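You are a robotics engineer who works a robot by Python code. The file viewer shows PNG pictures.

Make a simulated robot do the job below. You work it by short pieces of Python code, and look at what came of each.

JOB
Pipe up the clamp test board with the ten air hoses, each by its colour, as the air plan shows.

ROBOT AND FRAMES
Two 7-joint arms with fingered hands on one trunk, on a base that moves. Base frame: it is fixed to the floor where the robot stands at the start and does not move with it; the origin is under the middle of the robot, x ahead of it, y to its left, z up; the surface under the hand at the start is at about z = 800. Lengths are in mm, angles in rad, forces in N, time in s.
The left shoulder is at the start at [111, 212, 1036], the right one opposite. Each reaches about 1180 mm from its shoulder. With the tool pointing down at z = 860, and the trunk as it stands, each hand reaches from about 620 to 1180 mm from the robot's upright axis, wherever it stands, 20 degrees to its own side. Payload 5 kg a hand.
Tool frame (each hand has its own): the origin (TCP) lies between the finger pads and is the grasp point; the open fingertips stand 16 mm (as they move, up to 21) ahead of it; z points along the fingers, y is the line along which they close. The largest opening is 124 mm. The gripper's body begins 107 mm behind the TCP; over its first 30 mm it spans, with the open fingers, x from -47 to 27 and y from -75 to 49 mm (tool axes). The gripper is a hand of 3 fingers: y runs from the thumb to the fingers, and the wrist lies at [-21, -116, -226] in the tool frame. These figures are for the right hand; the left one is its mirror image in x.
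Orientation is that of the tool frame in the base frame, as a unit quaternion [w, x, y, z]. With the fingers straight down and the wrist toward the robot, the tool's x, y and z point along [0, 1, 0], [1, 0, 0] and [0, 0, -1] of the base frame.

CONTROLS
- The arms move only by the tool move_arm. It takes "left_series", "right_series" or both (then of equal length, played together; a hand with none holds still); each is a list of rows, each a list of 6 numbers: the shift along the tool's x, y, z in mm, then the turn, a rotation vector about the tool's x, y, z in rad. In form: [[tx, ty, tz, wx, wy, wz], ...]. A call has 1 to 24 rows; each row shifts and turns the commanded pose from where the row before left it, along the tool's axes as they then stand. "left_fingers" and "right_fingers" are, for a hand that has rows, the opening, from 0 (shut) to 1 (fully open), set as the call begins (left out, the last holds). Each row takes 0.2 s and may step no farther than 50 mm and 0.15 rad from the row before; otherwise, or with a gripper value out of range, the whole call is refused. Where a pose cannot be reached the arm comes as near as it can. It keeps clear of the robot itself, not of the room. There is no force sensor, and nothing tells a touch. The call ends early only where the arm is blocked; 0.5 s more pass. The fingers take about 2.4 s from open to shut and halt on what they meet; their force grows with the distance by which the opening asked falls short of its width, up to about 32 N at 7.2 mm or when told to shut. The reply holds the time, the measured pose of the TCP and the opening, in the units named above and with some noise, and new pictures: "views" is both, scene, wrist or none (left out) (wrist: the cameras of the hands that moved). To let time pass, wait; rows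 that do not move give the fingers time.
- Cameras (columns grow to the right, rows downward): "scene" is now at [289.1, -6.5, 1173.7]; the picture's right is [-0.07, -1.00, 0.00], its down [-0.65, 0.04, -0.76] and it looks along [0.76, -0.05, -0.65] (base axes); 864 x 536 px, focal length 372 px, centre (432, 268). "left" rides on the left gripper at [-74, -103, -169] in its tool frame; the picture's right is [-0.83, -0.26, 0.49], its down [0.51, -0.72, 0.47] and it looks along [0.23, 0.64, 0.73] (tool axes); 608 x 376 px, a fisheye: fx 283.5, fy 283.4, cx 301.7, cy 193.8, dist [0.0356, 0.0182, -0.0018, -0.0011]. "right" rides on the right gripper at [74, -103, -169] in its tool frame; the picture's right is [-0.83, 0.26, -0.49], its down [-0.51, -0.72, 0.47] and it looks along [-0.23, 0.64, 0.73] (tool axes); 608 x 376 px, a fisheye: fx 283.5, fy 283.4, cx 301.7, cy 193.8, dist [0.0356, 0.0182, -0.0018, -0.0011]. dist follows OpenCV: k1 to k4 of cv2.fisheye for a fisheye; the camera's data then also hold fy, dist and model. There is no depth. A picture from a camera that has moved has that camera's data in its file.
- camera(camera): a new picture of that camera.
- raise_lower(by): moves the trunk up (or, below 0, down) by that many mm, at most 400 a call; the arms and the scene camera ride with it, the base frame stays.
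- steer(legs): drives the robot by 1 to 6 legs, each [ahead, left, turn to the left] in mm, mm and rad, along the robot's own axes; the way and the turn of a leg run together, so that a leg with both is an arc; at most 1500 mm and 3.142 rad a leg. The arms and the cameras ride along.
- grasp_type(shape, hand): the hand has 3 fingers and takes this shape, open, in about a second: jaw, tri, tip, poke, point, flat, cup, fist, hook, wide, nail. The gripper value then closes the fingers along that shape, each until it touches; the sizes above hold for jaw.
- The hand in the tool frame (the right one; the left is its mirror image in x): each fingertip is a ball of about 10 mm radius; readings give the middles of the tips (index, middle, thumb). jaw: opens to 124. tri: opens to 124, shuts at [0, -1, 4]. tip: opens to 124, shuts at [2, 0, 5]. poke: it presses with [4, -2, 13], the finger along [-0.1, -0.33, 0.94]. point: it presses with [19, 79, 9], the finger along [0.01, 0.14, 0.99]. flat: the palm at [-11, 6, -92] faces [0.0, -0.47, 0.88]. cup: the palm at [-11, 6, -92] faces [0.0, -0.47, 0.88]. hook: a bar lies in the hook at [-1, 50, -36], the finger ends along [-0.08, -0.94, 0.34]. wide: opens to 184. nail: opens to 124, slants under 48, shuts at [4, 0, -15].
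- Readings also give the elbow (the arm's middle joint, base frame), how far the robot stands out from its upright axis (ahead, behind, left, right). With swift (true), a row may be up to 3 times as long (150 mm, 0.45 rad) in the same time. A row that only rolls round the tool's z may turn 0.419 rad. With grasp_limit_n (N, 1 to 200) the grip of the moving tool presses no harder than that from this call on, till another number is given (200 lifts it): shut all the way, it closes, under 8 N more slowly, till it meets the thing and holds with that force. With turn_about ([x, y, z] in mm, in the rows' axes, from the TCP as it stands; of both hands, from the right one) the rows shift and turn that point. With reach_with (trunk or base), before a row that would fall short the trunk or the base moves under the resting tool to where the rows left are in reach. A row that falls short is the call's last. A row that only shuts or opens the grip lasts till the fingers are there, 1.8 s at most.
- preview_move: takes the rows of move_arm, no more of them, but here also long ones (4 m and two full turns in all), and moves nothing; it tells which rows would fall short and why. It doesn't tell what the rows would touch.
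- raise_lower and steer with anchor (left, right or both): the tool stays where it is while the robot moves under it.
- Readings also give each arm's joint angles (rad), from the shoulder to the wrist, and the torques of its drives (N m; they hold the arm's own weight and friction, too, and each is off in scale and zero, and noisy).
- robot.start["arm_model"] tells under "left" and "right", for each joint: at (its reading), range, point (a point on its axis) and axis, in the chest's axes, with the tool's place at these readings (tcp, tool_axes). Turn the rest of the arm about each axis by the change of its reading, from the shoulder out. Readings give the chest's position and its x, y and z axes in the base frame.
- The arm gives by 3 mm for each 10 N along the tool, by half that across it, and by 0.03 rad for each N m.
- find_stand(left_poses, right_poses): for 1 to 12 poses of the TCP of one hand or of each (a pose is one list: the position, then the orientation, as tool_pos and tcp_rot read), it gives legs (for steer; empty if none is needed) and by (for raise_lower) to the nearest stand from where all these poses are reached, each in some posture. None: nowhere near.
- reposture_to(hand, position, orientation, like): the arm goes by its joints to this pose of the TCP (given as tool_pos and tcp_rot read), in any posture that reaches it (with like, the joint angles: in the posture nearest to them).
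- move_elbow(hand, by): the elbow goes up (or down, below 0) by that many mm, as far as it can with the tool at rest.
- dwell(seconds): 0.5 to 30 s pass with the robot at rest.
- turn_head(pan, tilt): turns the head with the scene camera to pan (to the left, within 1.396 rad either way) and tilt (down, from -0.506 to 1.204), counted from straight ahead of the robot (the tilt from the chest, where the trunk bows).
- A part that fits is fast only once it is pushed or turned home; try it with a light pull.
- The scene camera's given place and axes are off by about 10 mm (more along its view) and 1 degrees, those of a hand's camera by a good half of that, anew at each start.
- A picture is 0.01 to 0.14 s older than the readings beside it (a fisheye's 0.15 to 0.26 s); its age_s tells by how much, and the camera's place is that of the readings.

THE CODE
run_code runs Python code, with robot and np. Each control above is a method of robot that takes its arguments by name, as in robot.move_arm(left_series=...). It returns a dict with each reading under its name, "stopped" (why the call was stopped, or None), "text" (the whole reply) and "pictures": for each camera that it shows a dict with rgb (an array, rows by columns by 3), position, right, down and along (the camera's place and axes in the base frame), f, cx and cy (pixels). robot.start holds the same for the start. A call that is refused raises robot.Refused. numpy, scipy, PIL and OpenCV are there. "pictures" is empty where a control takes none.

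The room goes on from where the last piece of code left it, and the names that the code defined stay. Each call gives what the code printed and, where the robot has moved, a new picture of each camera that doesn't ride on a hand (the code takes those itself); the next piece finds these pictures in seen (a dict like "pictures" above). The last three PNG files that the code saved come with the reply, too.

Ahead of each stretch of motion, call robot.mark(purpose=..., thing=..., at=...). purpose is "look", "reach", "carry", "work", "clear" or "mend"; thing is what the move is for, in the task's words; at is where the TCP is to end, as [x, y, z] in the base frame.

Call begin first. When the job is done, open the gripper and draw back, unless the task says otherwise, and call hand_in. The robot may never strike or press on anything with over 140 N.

Request:
begin()

```text
The code runs in /workdir/runs/start0.
time: 0.0
left_tool_pos: [629.9, 184.3, 1157.0]
left_tcp_rot: [0.0, 0.707, 0.707, 0.0]
left_opening: 123.8
left_shape: jaw
left_fingertips: [[-8.8, 70.6, 4.1], [16.6, 71.3, 5.1], [-0.4, -72.3, 2.2]]
left_joint angles: [2.377, 0.824, -0.852, 2.072, 1.407, -2.011, 1.086]
left_joint torques: [33.13, -0.65, 15.8, -7.24, -0.88, 0.75, 0.42]
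left_elbow: [449.9, 542.9, 1106.8]
right_tool_pos: [799.5, -327.9, 1214.3]
right_tcp_rot: [0.0, 0.707, 0.707, 0.0]
right_opening: 123.3
right_shape: jaw
right_fingertips: [[8.7, 71.3, 4.2], [-16.1, 72.1, 4.9], [-0.7, -71.1, 1.7]]
right_joint angles: [0.208, 2.351, 0.805, 1.531, 1.932, -1.178, 0.543]
right_joint torques: [31.61, 17.61, 11.89, -9.9, -0.4, 1.14, 0.18]
right_elbow: [294.5, -533.1, 1342.2]
trunk travel left (down, up): [-225.0, 338.0]
robot x, y, heading: [-1.2, -1.1, -0.004]
stands out: [895.0, 302.0, 637.0, 629.0]
chest position: [93.7, -0.2, 1047.4]
chest axes: [[0.7808, 0.0, -0.6248], [0.0, 1.0, 0.0], [0.6248, 0.0, 0.7808]]
head pan, tilt: [-0.068, 0.712]
at 0 s; pictures: scene
```

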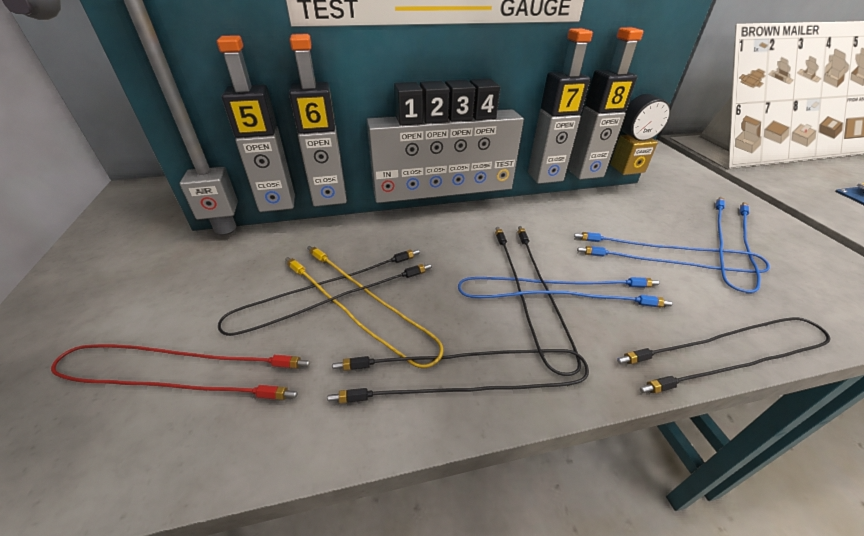

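```python
import numpy as np, cv2, json
from PIL import Image
print(robot.start.keys())
print(robot.start['text'])
print(robot.start['arm_model'])
p0=robot.start['pictures']['scene']
print({k:v for k,v in p0.items() if k!='rgb'})
Image.fromarray(p0['rgb']).save('s0.png')
robot.mark(purpose="look", thing="air plan", at=[629.9,184.3,1157.0])
r=robot.turn_head(pan=0.0,tilt=0.15)
print(r['text'])
p1=r['pictures']['scene']
print({k:v for k,v in p1.items() if k!='rgb'})
```

```text
dict_keys(['stopped', 'text', 'time', 'left_tool_pos', 'left_tcp_rot', 'left_opening', 'left_shape', 'left_fingertips', 'left_joint angles', 'left_joint torques', 'left_elbow', 'right_tool_pos', 'right_tcp_rot', 'right_opening', 'right_shape', 'right_fingertips', 'right_joint angles', 'right_joint torques', 'right_elbow', 'trunk travel left (down, up)', 'robot x, y, heading', 'stands out', 'chest position', 'chest axes', 'head pan, tilt', 'pictures', 'arm_model'])
time: 0.0
left_tool_pos: [629.9, 184.3, 1157.0]
left_tcp_rot: [0.0, 0.707, 0.707, 0.0]
left_opening: 123.8
left_shape: jaw
left_fingertips: [[-8.8, 70.6, 4.1], [16.6, 71.3, 5.1], [-0.4, -72.3, 2.2]]
left_joint angles: [2.377, 0.824, -0.852, 2.072, 1.407, -2.011, 1.086]
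left_joint torques: [33.13, -0.65, 15.8, -7.24, -0.88, 0.75, 0.42]
left_elbow: [449.9, 542.9, 1106.8]
right_tool_pos: [799.5, -327.9, 1214.3]
right_tcp_rot: [0.0, 0.707, 0.707, 0.0]
right_opening: 123.3
right_shape: jaw
right_fingertips: [[8.7, 71.3, 4.2], [-16.1, 72.1, 4.9], [-0.7, -71.1, 1.7]]
right_joint angles: [0.208, 2.351, 0.805, 1.531, 1.932, -1.178, 0.543]
right_joint torques: [31.61, 17.61, 11.89, -9.9, -0.4, 1.14, 0.18]
right_elbow: [294.5, -533.1, 1342.2]
trunk travel left (down, up): [-225.0, 338.0]
robot x, y, heading: [-1.2, -1.1, -0.004]
stands out: [895.0, 302.0, 637.0, 629.0]
chest position: [93.7, -0.2, 1047.4]
chest axes: [[0.7808, 0.0, -0.6248], [0.0, 1.0, 0.0], [0.6248, 0.0, 0.7808]]
head pan, tilt: [-0.068, 0.712]
{'left': {'at': [2.37784, 0.82414, -0.85207, 2.07188, 1.40708, -2.0101, 1.08629], 'range': [[-1.15192, 2.96706], [-0.40143, 2.56563], [-2.56563, 2.56563], [0.03491, 2.51327], [-2.86234, 2.86234], [-2.00713, 2.00713], [-3.00197, 3.00197]], 'point': [[20.0, 127.9, 0.0], [20.0, 211.7, 0.0], [87.4, 317.1, 70.4], [241.4, 544.5, 265.3], [211.1, 445.6, 368.1], [118.7, 205.1, 522.4], [172.0, 205.1, 508.7]], 'axis': [[0.0, -1.0, 0.0], [-0.7222, 0.0, 0.6917], [-0.4698, -0.7339, -0.4905], [0.8778, -0.4472, -0.1716], [0.3077, 0.801, -0.5136], [-0.2191, -0.4657, -0.8574], [-0.9689, 0.0, 0.2476]], 'slides': [False, False, False, False, False, False, False], 'tcp': [350.0, 183.7, 418.6], 'tool_axes': [[0.0, 1.0, 0.0], [0.7808, 0.0, 0.6248], [0.6248, 0.0, -0.7808]]}, 'right': {'at': [0.20822, 2.35113, 0.8039, 1.53048, 1.93243, -1.17722, 0.54332], 'range': [[-1.15192, 2.96706], [-0.40143, 2.56563], [-2.56563, 2.56563], [0.03491, 2.51327], [-2.86234, 2.86234], [-2.00713, 2.00713], [-3.00197, 3.00197]], 'point': [[20.0, -128.0, 0.0], [20.0, -211.7, 0.0], [-0.9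, -313.7, 98.8], [-29.0, -533.5, 352.4], [45.0, -492.3, 471.1], [215.2, -348.8, 672.7], [268.5, -348.8, 659.1]], 'axis': [[0.0, -1.0, 0.0], [-0.9784, 0.0, -0.2067], [-0.1454, -0.7106, 0.6884], [-0.8065, 0.4882, 0.3336], [0.5668, 0.4776, 0.6713], [0.1278, -0.8559, 0.501], [0.969, 0.0001, -0.247]], 'slides': [False, False, False, False, False, False, False], 'tcp': [446.6, -327.5, 569.1], 'tool_axes': [[-0.0001, 1.0, 0.0], [0.7804, 0.0001, 0.6253], [0.6253, 0.0001, -0.7804]]}}
{'position': array([ 289.1,   -6.5, 1173.7]), 'right': array([-0.0681, -0.9977,  0.    ]), 'down': array([-0.6518,  0.0445, -0.7571]), 'along': array([ 0.7553, -0.0515, -0.6533]), 'f': 372.3, 'cx': 432.0, 'cy': 268.0, 'age_s': 0.018}
time: 1.4
left_tool_pos: [629.9, 184.3, 1157.1]
left_tcp_rot: [0.0, 0.707, 0.707, 0.0]
left_opening: 123.8
left_shape: jaw
left_fingertips: [[-8.8, 70.6, 4.1], [16.6, 71.3, 5.1], [-0.4, -72.3, 2.2]]
left_joint angles: [2.377, 0.824, -0.852, 2.072, 1.407, -2.011, 1.086]
left_joint torques: [33.06, -0.84, 15.74, -7.29, -0.91, 0.69, 0.47]
left_elbow: [449.9, 542.9, 1106.8]
right_tool_pos: [799.5, -327.8, 1214.3]
right_tcp_rot: [0.0, 0.707, 0.707, 0.0]
right_opening: 123.5
right_shape: jaw
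right_fingertips: [[8.7, 71.3, 4.2], [-16.1, 72.1, 4.9], [-0.7, -71.1, 1.7]]
right_joint angles: [0.208, 2.351, 0.805, 1.531, 1.932, -1.178, 0.543]
right_joint torques: [31.28, 17.15, 11.73, -10.15, -0.43, 1.04, 0.15]
right_elbow: [292.8, -534.3, 1342.5]
trunk travel left (down, up): [-225.0, 338.0]
robot x, y, heading: [-1.2, -1.1, -0.004]
stands out: [895.0, 302.0, 637.0, 629.0]
chest position: [93.7, -0.2, 1047.4]
chest axes: [[0.7808, 0.0, -0.6248], [0.0, 1.0, 0.0], [0.6248, 0.0, 0.7808]]
head pan, tilt: [0.0, 0.148]
{'position': array([ 3.0100e+02, -1.0000e-01,  1.2325e+03]), 'right': array([-7.e-04, -1.e+00,  0.e+00]), 'down': array([-1.483e-01,  1.000e-04, -9.889e-01]), 'along': array([ 9.889e-01, -7.000e-04, -1.483e-01]), 'f': 372.3, 'cx': 432.0, 'cy': 268.0, 'age_s': 0.026}
at 1 s; pictures: scene, s0.png
```

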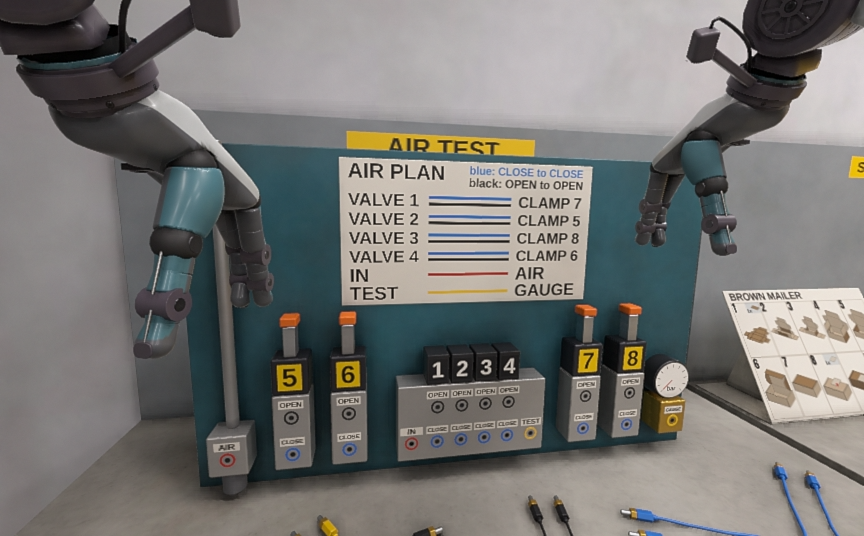

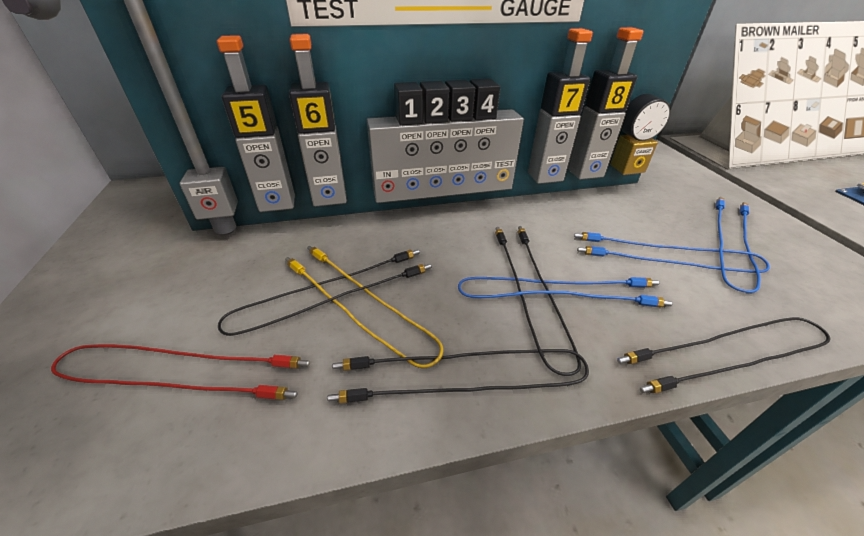

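```python
def up(img,box,s,name):
    x0,y0,x1,y1=box
    c=img[y0:y1,x0:x1]
    c=cv2.resize(c,None,fx=s,fy=s,interpolation=cv2.INTER_CUBIC)
    Image.fromarray(c).save(name)
rl=robot.camera(camera='left'); rr=robot.camera(camera='right')
pl=rl['pictures']['left']; pr=rr['pictures']['right']
print({k:v for k,v in pl.items() if k!='rgb'})
print({k:v for k,v in pr.items() if k!='rgb'})
up(pl['rgb'],(0,0,608,376),2,'l.png'); up(pr['rgb'],(0,0,608,376),2,'r.png')
up(p1['rgb'],(190,140,710,520),3,'z.png')
```

```text
{'position': array([ 526.4,  110.4, 1324.6]), 'right': array([-0.2619, -0.8295, -0.4933]), 'down': array([-0.7215,  0.5077, -0.4708]), 'along': array([ 0.6409,  0.2326, -0.7314]), 'f': 283.5, 'cx': 301.7, 'cy': 193.8, 'fy': 283.4, 'dist': array([ 0.0356,  0.0182, -0.0018, -0.0011]), 'model': 'fisheye', 'age_s': 0.167}
{'position': array([ 697. , -252.2, 1382. ]), 'right': array([ 0.2621, -0.8293,  0.4935]), 'down': array([-0.7214, -0.508 , -0.4705]), 'along': array([ 0.6409, -0.2327, -0.7315]), 'f': 283.5, 'cx': 301.7, 'cy': 193.8, 'fy': 283.4, 'dist': array([ 0.0356,  0.0182, -0.0018, -0.0011]), 'model': 'fisheye', 'age_s': 0.217}
at 1 s; pictures: l.png, r.png, z.png
```

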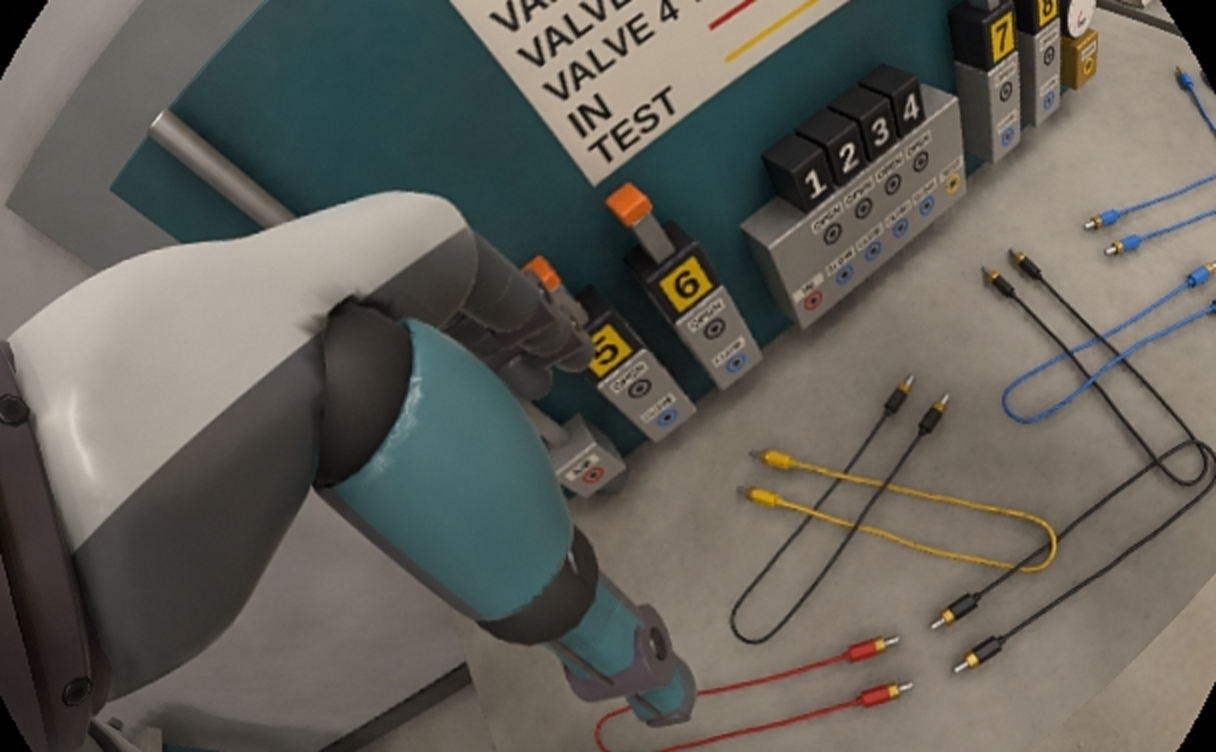

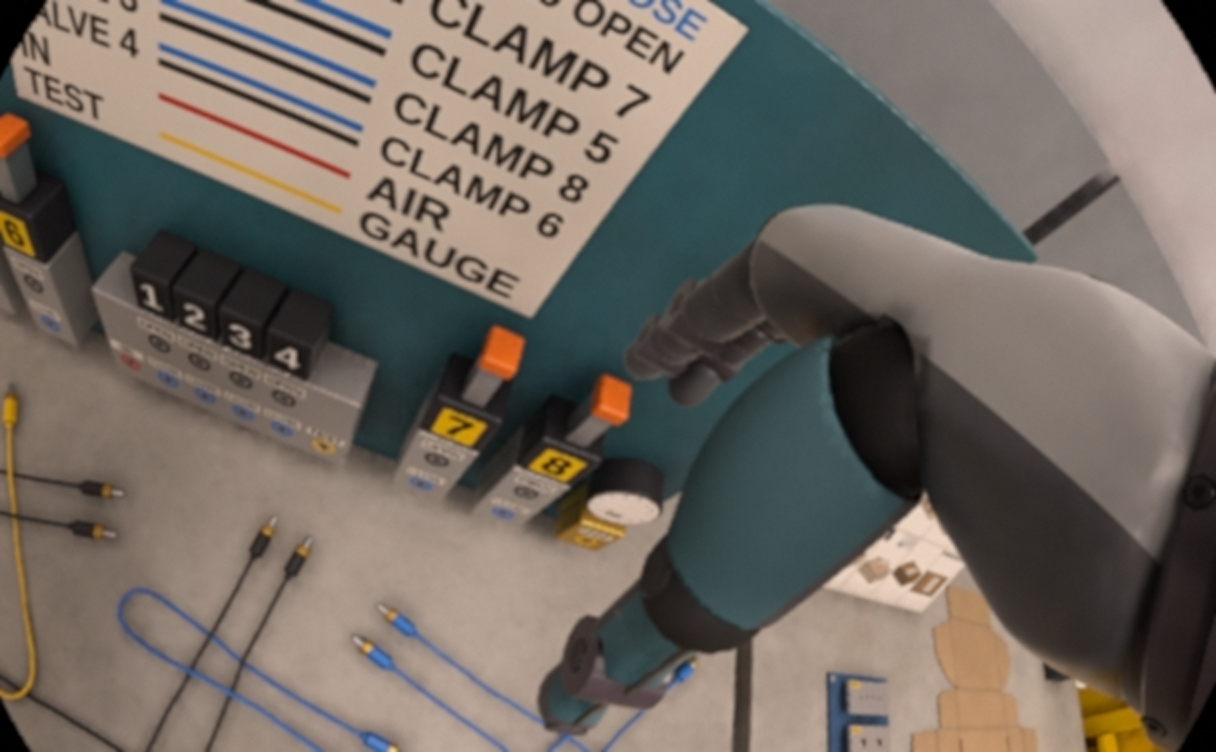

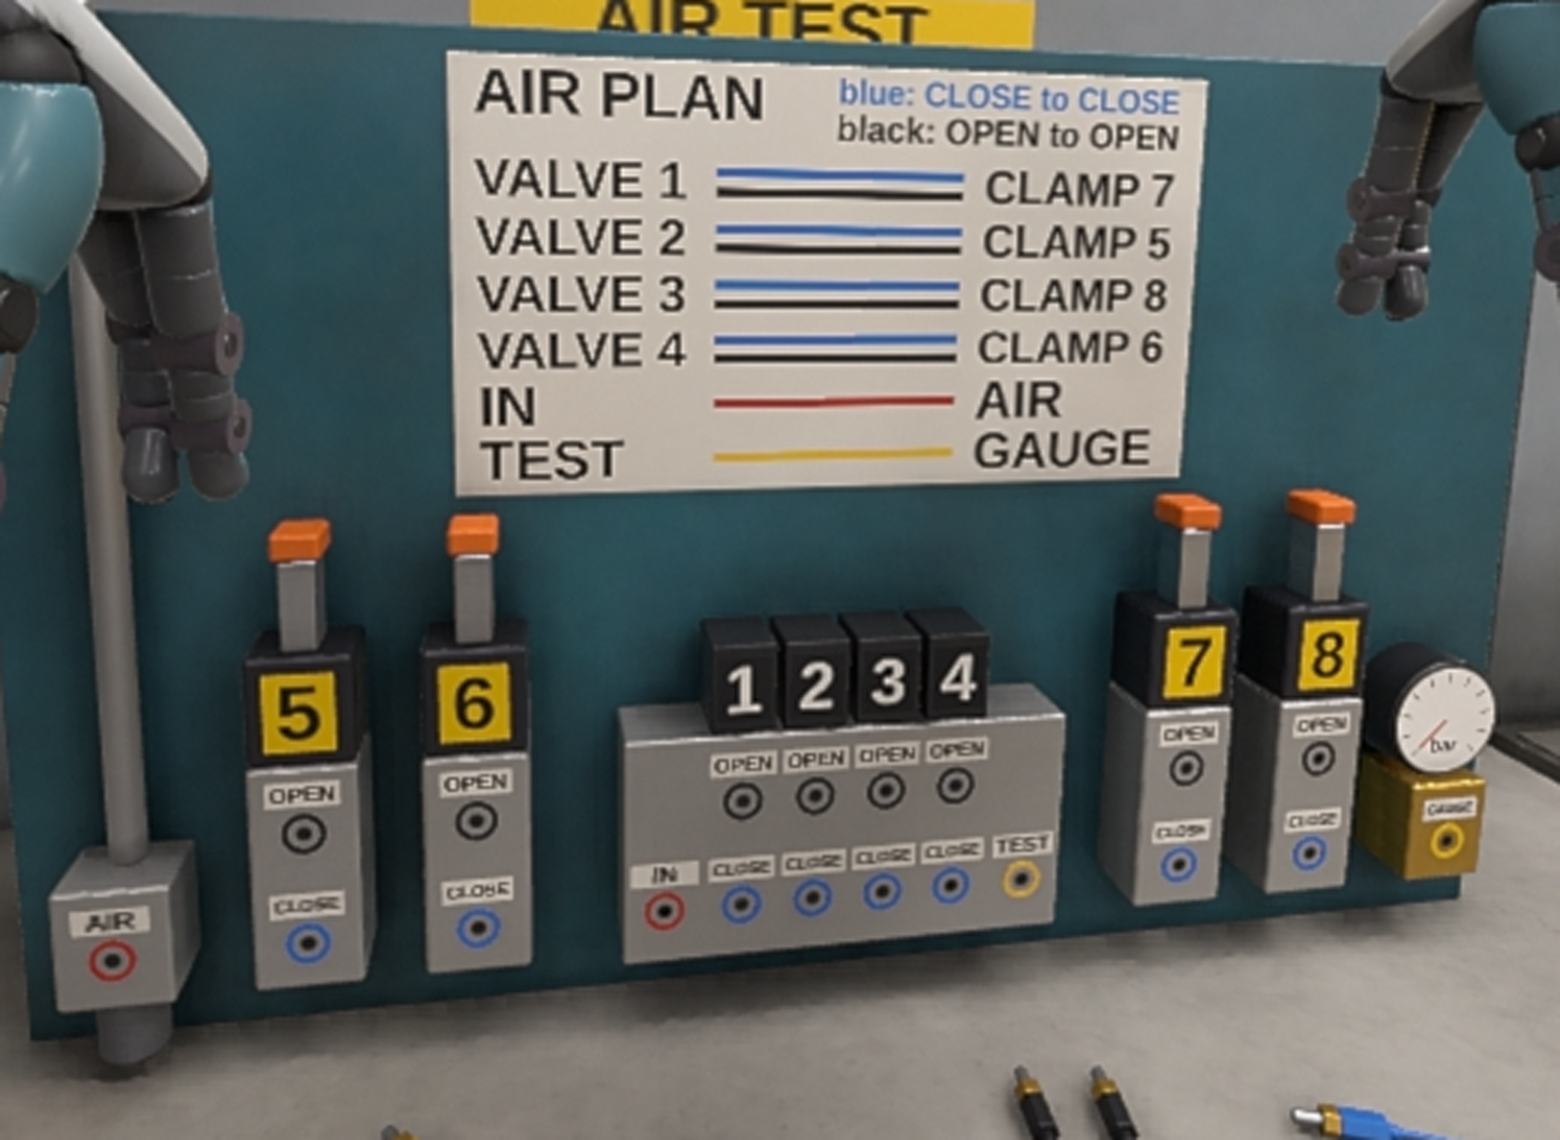

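```python
robot.mark(purpose="look", thing="tenth air hose", at=[629.9,184.3,1157.0])
r=robot.turn_head(pan=-0.5,tilt=0.75)
p2=r['pictures']['scene']
print({k:v for k,v in p2.items() if k!='rgb'})
up(p0['rgb'],(0,170,864,440),2,'z.png')
```

```text
{'position': array([ 275.9,  -45.1, 1170.2]), 'right': array([-0.4796, -0.8775,  0.    ]), 'down': array([-0.5973,  0.3264, -0.7326]), 'along': array([ 0.6428, -0.3513, -0.6807]), 'f': 372.3, 'cx': 432.0, 'cy': 268.0, 'age_s': 0.031}
at 3 s; pictures: scene, z.png
```

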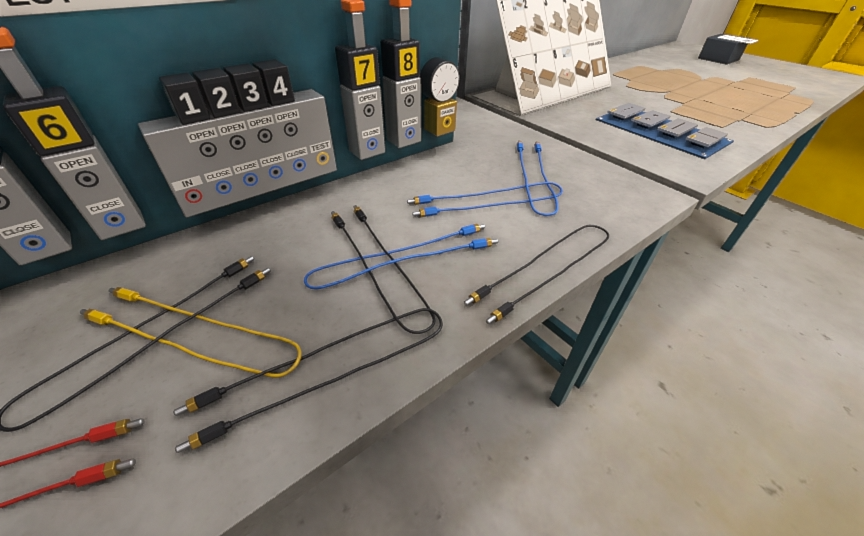

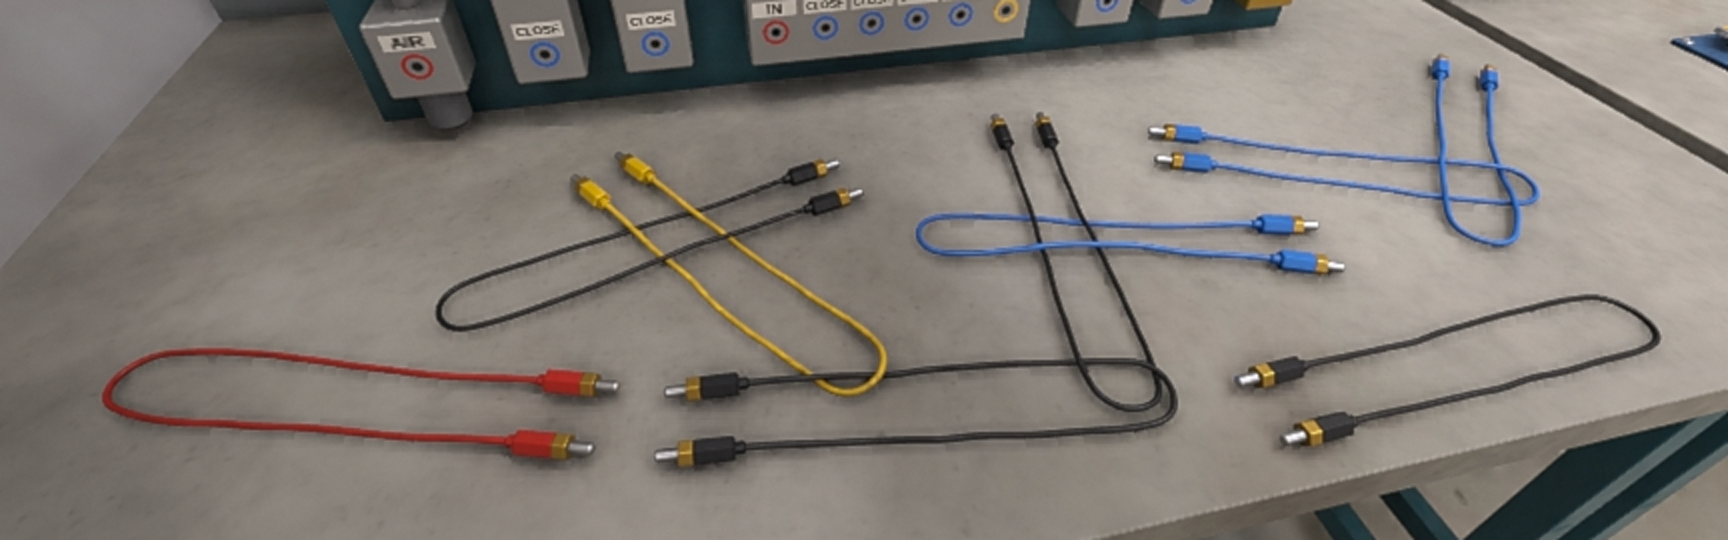

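```python
robot.mark(purpose="look", thing="tenth air hose", at=[629.9,184.3,1157.0])
r=robot.turn_head(pan=0.6,tilt=0.8)
p3=r['pictures']['scene']
print({k:v for k,v in p3.items() if k!='rgb'})
```

```text
{'position': array([ 268.7,   51.5, 1165.5]), 'right': array([ 0.5645, -0.8254,  0.    ]), 'down': array([-0.5916, -0.4046, -0.6974]), 'along': array([ 0.5757,  0.3937, -0.7167]), 'f': 372.3, 'cx': 432.0, 'cy': 268.0, 'age_s': 0.034}
at 4 s; pictures: scene
```

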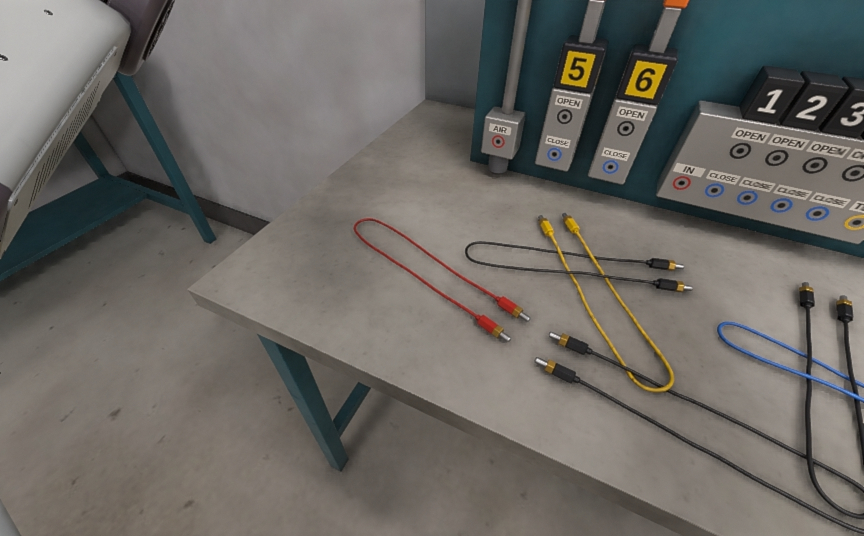

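```python
up(p2['rgb'],(280,20,740,340),3,'z.png')
up(p1['rgb'],(0,0,864,536),2,'z1.png')
up(p3['rgb'],(180,0,864,420),2,'z2.png')
```

```text
at 4 s; pictures: z.png, z1.png, z2.png
```

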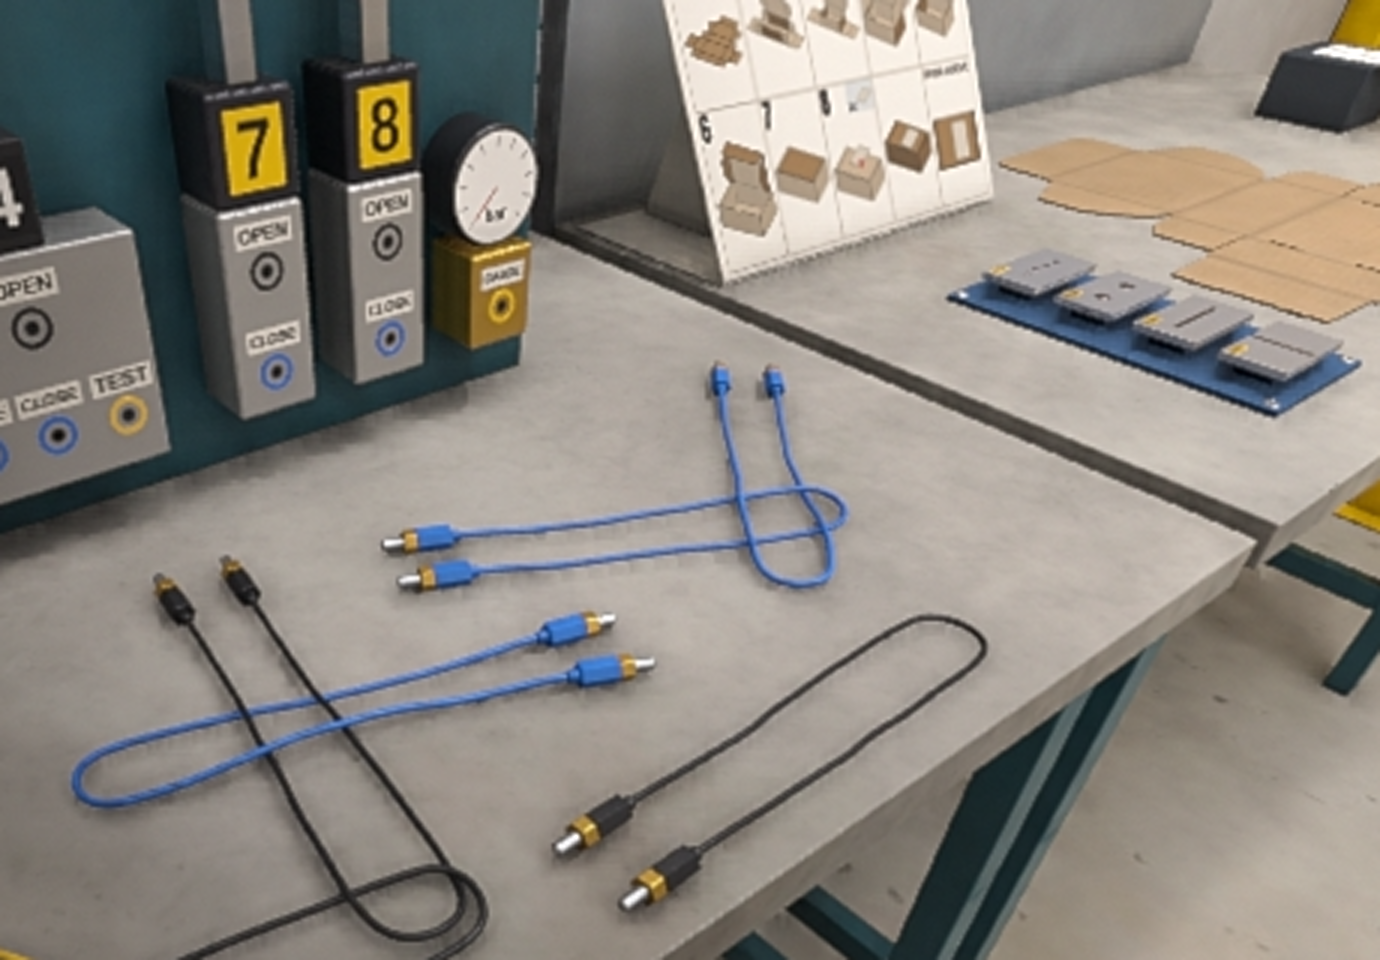

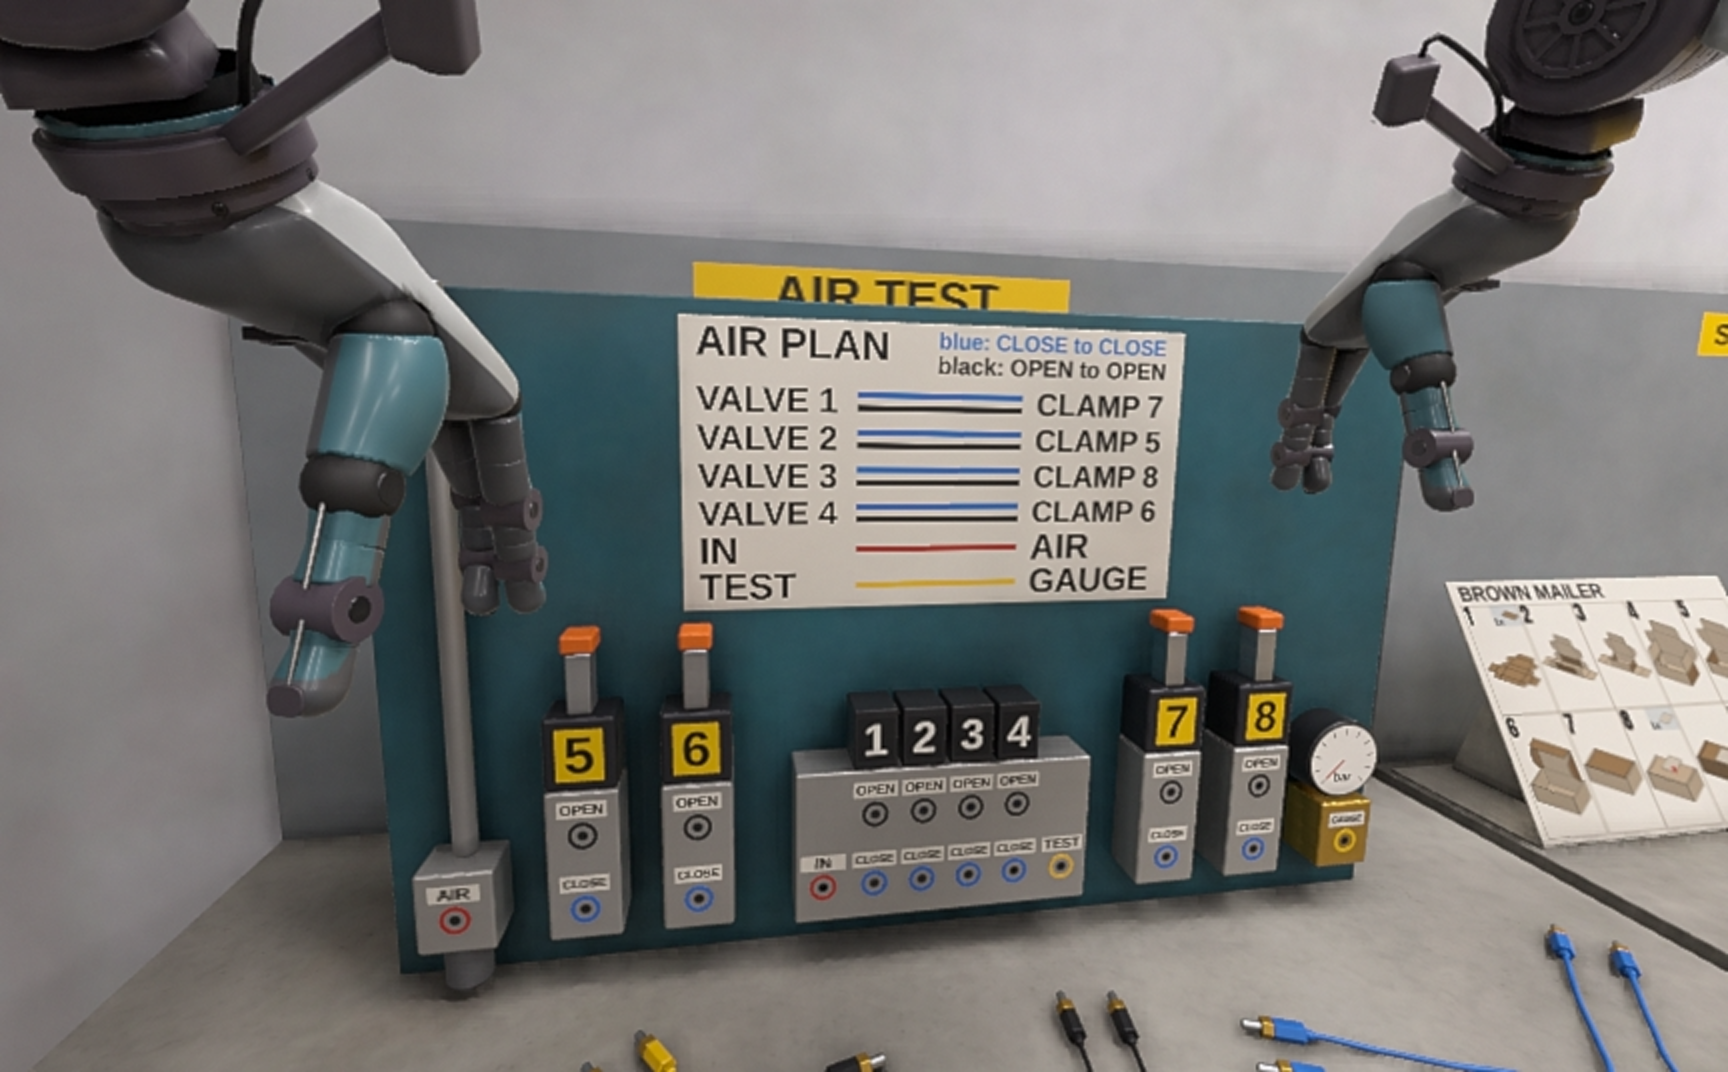

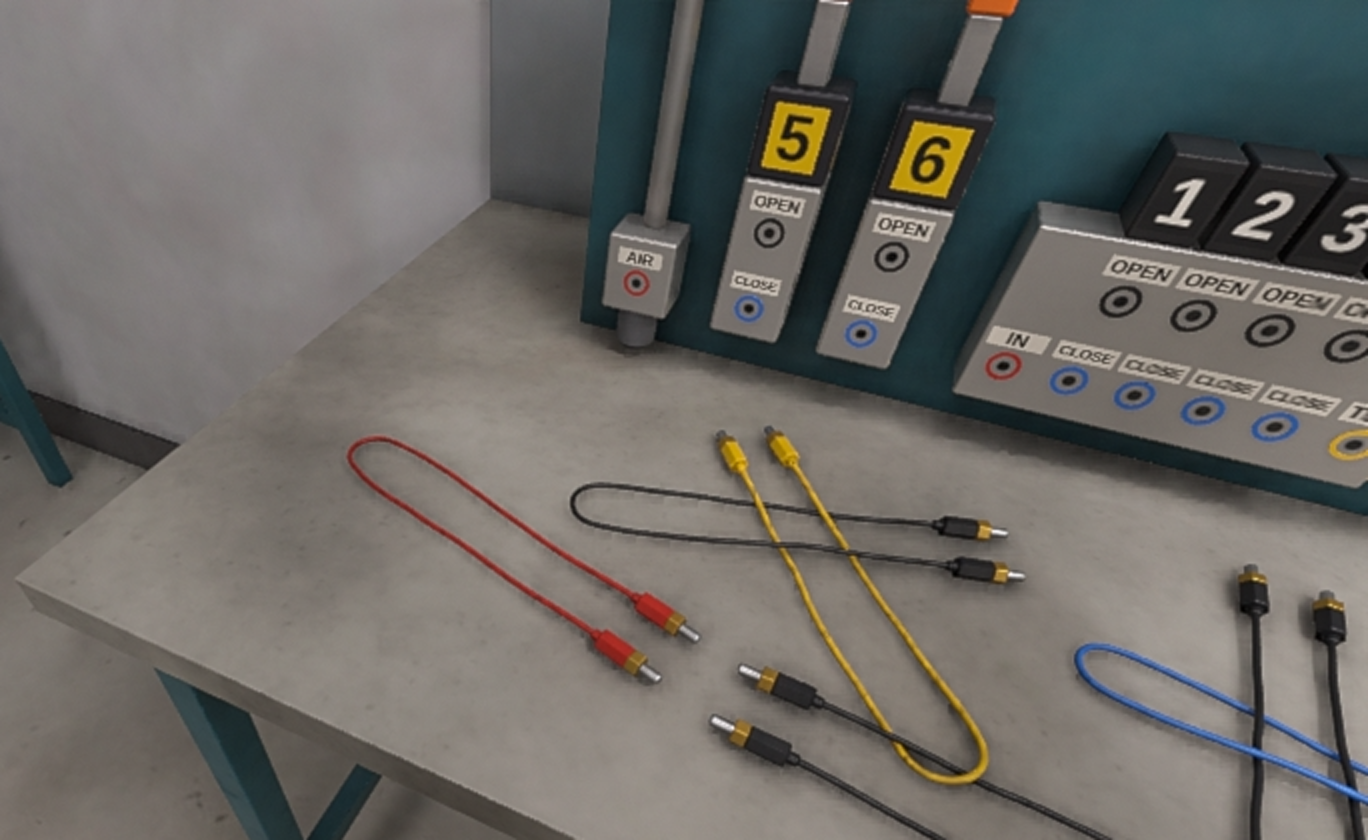

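```python
robot.mark(purpose="look", thing="tenth air hose", at=[629.9,184.3,1157.0])
r=robot.turn_head(pan=1.39,tilt=0.75)
p4=r['pictures']['scene']; Image.fromarray(p4['rgb']).save('a.png')
r=robot.turn_head(pan=0.0,tilt=1.2)
p5=r['pictures']['scene']; Image.fromarray(p5['rgb']).save('b.png')
r=robot.turn_head(pan=-1.39,tilt=0.75)
p6=r['pictures']['scene']
```

```text
at 10 s; pictures: scene, a.png, b.png
```

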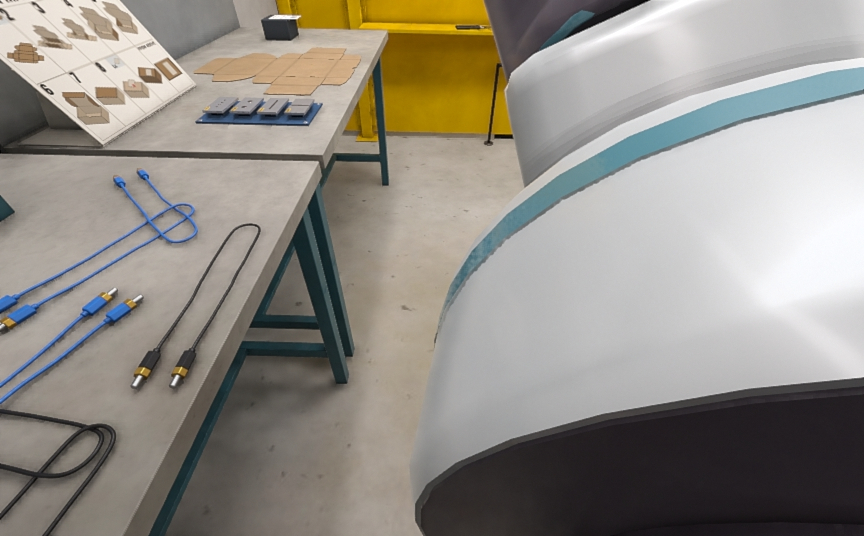

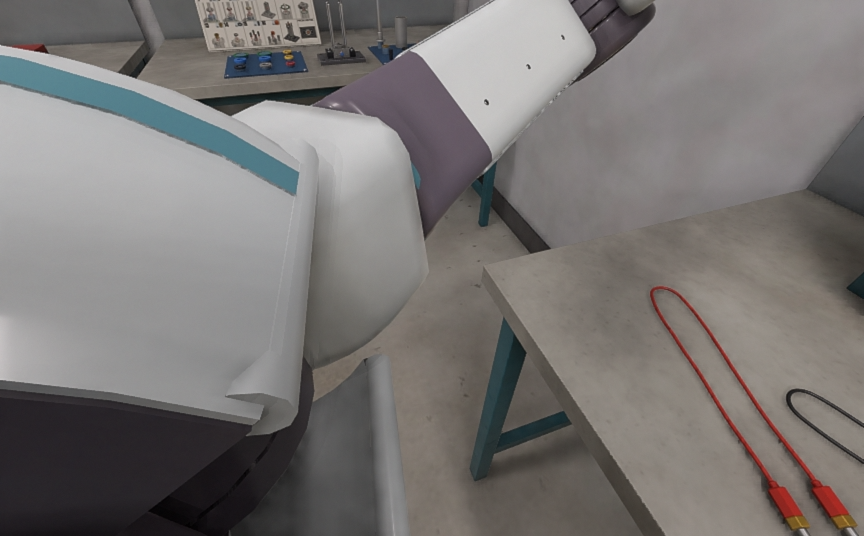

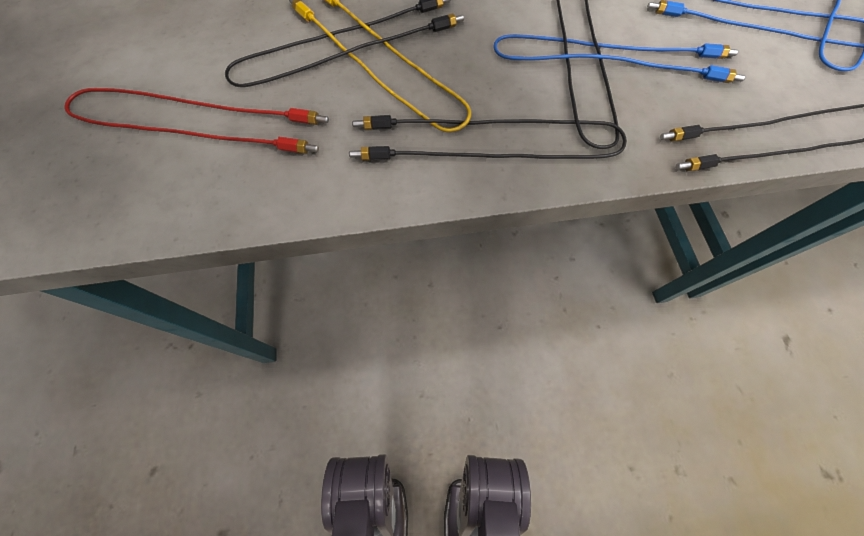

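```python
src = r'''
import numpy as np, cv2
from PIL import Image
from scipy.spatial.transform import Rotation as Rot
from scipy.optimize import least_squares
def camR(p):
    R=np.array([p['right'],p['down'],p['along']],float).T
    u,s,vt=np.linalg.svd(R); return u@vt
def proj_c(p,Xc):
    Xc=np.atleast_2d(Xc)
    if p.get('model')=='fisheye':
        r=np.hypot(Xc[:,0],Xc[:,1]); th=np.arctan2(r,Xc[:,2]); k=p['dist']
        td=th*(1+k[0]*th**2+k[1]*th**4+k[2]*th**6+k[3]*th**8)
        s=td/np.maximum(r,1e-9)
        return np.c_[p['cx']+p['f']*Xc[:,0]*s,p['cy']+p['fy']*Xc[:,1]*s]
    return np.c_[p['cx']+p['f']*Xc[:,0]/Xc[:,2],p['cy']+p['f']*Xc[:,1]/Xc[:,2]]
def ray_c(p,uv):
    uv=np.atleast_2d(np.array(uv,float))
    if p.get('model')=='fisheye':
        x=(uv[:,0]-p['cx'])/p['f']; y=(uv[:,1]-p['cy'])/p['fy']; td=np.hypot(x,y); th=td.copy(); k=p['dist']
        for i in range(12):
            f=th*(1+k[0]*th**2+k[1]*th**4+k[2]*th**6+k[3]*th**8)-td
            df=1+3*k[0]*th**2+5*k[1]*th**4+7*k[2]*th**6+9*k[3]*th**8
            th=th-f/df
        s=np.sin(th)/np.maximum(td,1e-9)
        return np.c_[x*s,y*s,np.cos(th)]
    d=np.c_[(uv[:,0]-p['cx'])/p['f'],(uv[:,1]-p['cy'])/p['f'],np.ones(len(uv))]
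    return d/np.linalg.norm(d,axis=1)[:,None]
CAL={'scene':np.zeros(6),'left':np.zeros(6),'right':np.zeros(6)}
def pose(p,cal=None):
    c=CAL[p['name']] if cal is None else cal
    R=camR(p)
    return np.array(p['position'],float)+R@c[:3], R@Rot.from_rotvec(c[3:6]).as_matrix()
def proj(p,X,cal=None):
    o,R=pose(p,cal); return proj_c(p,(np.atleast_2d(X)-o)@R)
def ray(p,uv,cal=None):
    o,R=pose(p,cal); return o,ray_c(p,uv)@R.T
def onz(p,uv,z):
    o,d=ray(p,uv); return o+d*((z-o[2])/d[:,2])[:,None]
def tri(obs):
    A=np.zeros((3,3));b=np.zeros(3)
    for p,uv in obs:
        o,d=ray(p,uv); d=d[0]; M=np.eye(3)-np.outer(d,d); A+=M;b+=M@o
    return np.linalg.solve(A,b)
def up(img,box,s,name):
    x0,y0,x1,y1=box
    c=img[y0:y1,x0:x1]
    c=cv2.resize(c,None,fx=s,fy=s,interpolation=cv2.INTER_CUBIC)
    Image.fromarray(c).save(name)
def q2R(q): return Rot.from_quat([q[1],q[2],q[3],q[0]]).as_matrix()
def R2q(R):
    q=Rot.from_matrix(R).as_quat(); return [float(q[3]),float(q[0]),float(q[1]),float(q[2])]
'''
open('lib.py','w').write(src); exec(src)
np.set_printoptions(precision=2,suppress=True,linewidth=160)
for p in (p0,p1,p2,p3,p4,p5,p6): p['name']='scene'
pl['name']='left'; pr['name']='right'
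# port pixel coordinates from the 3x zoom of p1
names=['AIR','5O','5C','6O','6C','IN','1O','2O','3O','4O','1C','2C','3C','4C','TEST','7O','7C','8O','8C','GAUGE']
z3=[(112,960),(303,833),(308,943),(476,820),(479,928),(664,911),(742,800),(815,795),(886,790),(955,785),(741,903),(812,897),(882,891),(951,885),(1021,879),(1186,767),(1179,864),(1318,758),(1309,852),(1446,841)]
u1={n:np.array([190+(x+.5)/3-.5,140+(y+.5)/3-.5]) for n,(x,y) in zip(names,z3)}
zl={'AIR':(594,475),'5O':(640,387),'5C':(667,417),'6O':(714,328),'6C':(736,363),'IN':(813,300),'1O':(832,233),'2O':(863,208),'3O':(893,183),'4O':(921,160),'1C':(844,274),'2C':(873,250),'3C':(900,227),'4C':(927,205),'TEST':(953,183),'7O':(1006,91),'7C':(1008,136),'8O':(1048,55),'8C':(1048,100),'GAUGE':(1088,67)}
ul={n:(np.array(v)+.5)/2-.5 for n,v in zl.items()}
zr={'6O':(34,284),'6C':(51,322),'IN':(130,361),'1O':(159,343),'2O':(199,361),'3O':(241,378),'4O':(284,396),'1C':(168,378),'2C':(205,395),'3C':(243,412),'4C':(282,428),'TEST':(323,445),'7O':(436,459),'7C':(421,483),'8O':(526,491),'8C':(503,512),'GAUGE':(592,541)}
ur={n:(np.array(v)+.5)/2-.5 for n,v in zr.items()}
for n in names:
    obs=[(p1,u1[n]),(pl,ul[n])]+([(pr,ur[n])] if n in ur else [])
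    X=tri(obs); print(n,X,[ (proj(p,X)[0]-uv).round(1) for p,uv in obs])
```

```text
AIR [842.92 314.86 845.82] [array([ 7., -2.]), array([-2.7,  3.7])]
5O [861.6  216.99 908.59] [array([ 6.9, -2.7]), array([-2.9,  4.8])]
5C [860.53 217.57 844.76] [array([ 6.7, -2.8]), array([-2.7,  4.3])]
6O [854.35 125.7  926.39] [array([ 4.4, -6.3]), array([-0.8,  7.1]), array([1.6, 0.1])]
6C [854.69 126.2  864.2 ] [array([ 4.3, -6.6]), array([-1.2,  6.4]), array([1.6, 0.6])]
IN [870.19  27.91 865.26] [array([ 3.9, -7.2]), array([-1.2,  6.9]), array([1.6, 0.7])]
1O [877.93 -14.42 926.36] [array([ 3.4, -7.1]), array([-1.1,  7.2]), array([1.6, 0.8])]
2O [884.95 -54.61 925.81] [array([ 3. , -7.2]), array([-1. ,  7.1]), array([1.6, 0.9])]
3O [892.51 -95.11 925.64] [array([ 2.9, -7.6]), array([-1.3,  7.2]), array([1.6, 1.4])]
4O [ 899.96 -135.47  924.99] [array([ 2.7, -7.7]), array([-1.4,  7.2]), array([1.6, 1.5])]
1C [878.26 -14.34 864.71] [array([ 3.6, -7.1]), array([-1.1,  6.8]), array([1.5, 0.7])]
2C [885.1  -54.67 864.22] [array([ 3.6, -7.2]), array([-1.2,  6.9]), array([1.4, 0.6])]
3C [892.26 -94.89 863.51] [array([ 3.3, -7.3]), array([-1.,  7.]), array([1.4, 0.4])]
4C [ 899.12 -135.51  863.2 ] [array([ 3.1, -7.4]), array([-1.3,  6.8]), array([1.4, 0.8])]
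TEST [ 906.27 -177.64  862.78] [array([ 2.9, -7.5]), array([-1.3,  6.8]), array([1.4, 0.8])]
7O [ 924.64 -276.98  922.61] [array([ 2.3, -7.2]), array([-1.1,  6.7]), array([1.4, 0.9])]
7C [ 924.4  -277.53  860.85] [array([ 2.8, -7.2]), array([-1.3,  6.5]), array([1.1, 0.6])]
8O [ 942.7  -364.89  919.56] [array([ 2.1, -7.2]), array([-1. ,  6.7]), array([1.3, 0.7])]
8C [ 941.71 -364.76  858.08] [array([ 2.7, -7. ]), array([-1. ,  6.4]), array([1. , 0.2])]
GAUGE [ 964.94 -468.52  849.56] [array([ 4.4, -5.8]), array([-1.3,  5.4]), array([-0. , -0.7])]
at 10 s; pictures: none, as the robot has not moved
```

```python
for z in (780,800):
    print(z)
    print('board bottom',onz(p1,[(200,486),(676,439)],z))
    print('back panel',onz(p1,[(141,419),(689,383)],z), onz(p3,[(426,100)],z))
    print('table corners',onz(p3,[(188,291)],z),onz(p2,[(698,200)],z),onz(p6,[(319,162)],z),onz(p4,[(484,267)],z))
up(p6['rgb'],(150,0,530,160),4,'a.png')
up(p4['rgb'],(0,0,480,120),3,'b.png')
up(p3['rgb'],(0,0,300,300),3,'c.png')
```

```text
780
board bottom [[ 862.46  387.16  780.  ]
 [ 992.19 -492.78  780.  ]]
back panel [[1066.41  643.12  780.  ]
 [1240.99 -689.12  780.  ]] [[1068.02  616.87  780.  ]]
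table corners [[354.52 513.05 780.  ]] [[ 567.93 -785.65  780.  ]] [[ 592.96 -797.31  780.  ]] [[365.28 490.63 780.  ]]
800
board bottom [[ 837.65  370.05  800.  ]
 [ 961.64 -471.    800.  ]]
back panel [[1032.58  614.69  800.  ]
 [1199.44 -658.67  800.  ]] [[1026.55  587.54  800.  ]]
table corners [[350.07 489.11 800.  ]] [[ 552.96 -747.69  800.  ]] [[ 573.34 -761.16  800.  ]] [[357.33 470.2  800.  ]]
at 10 s; pictures: a.png, b.png, c.png
```

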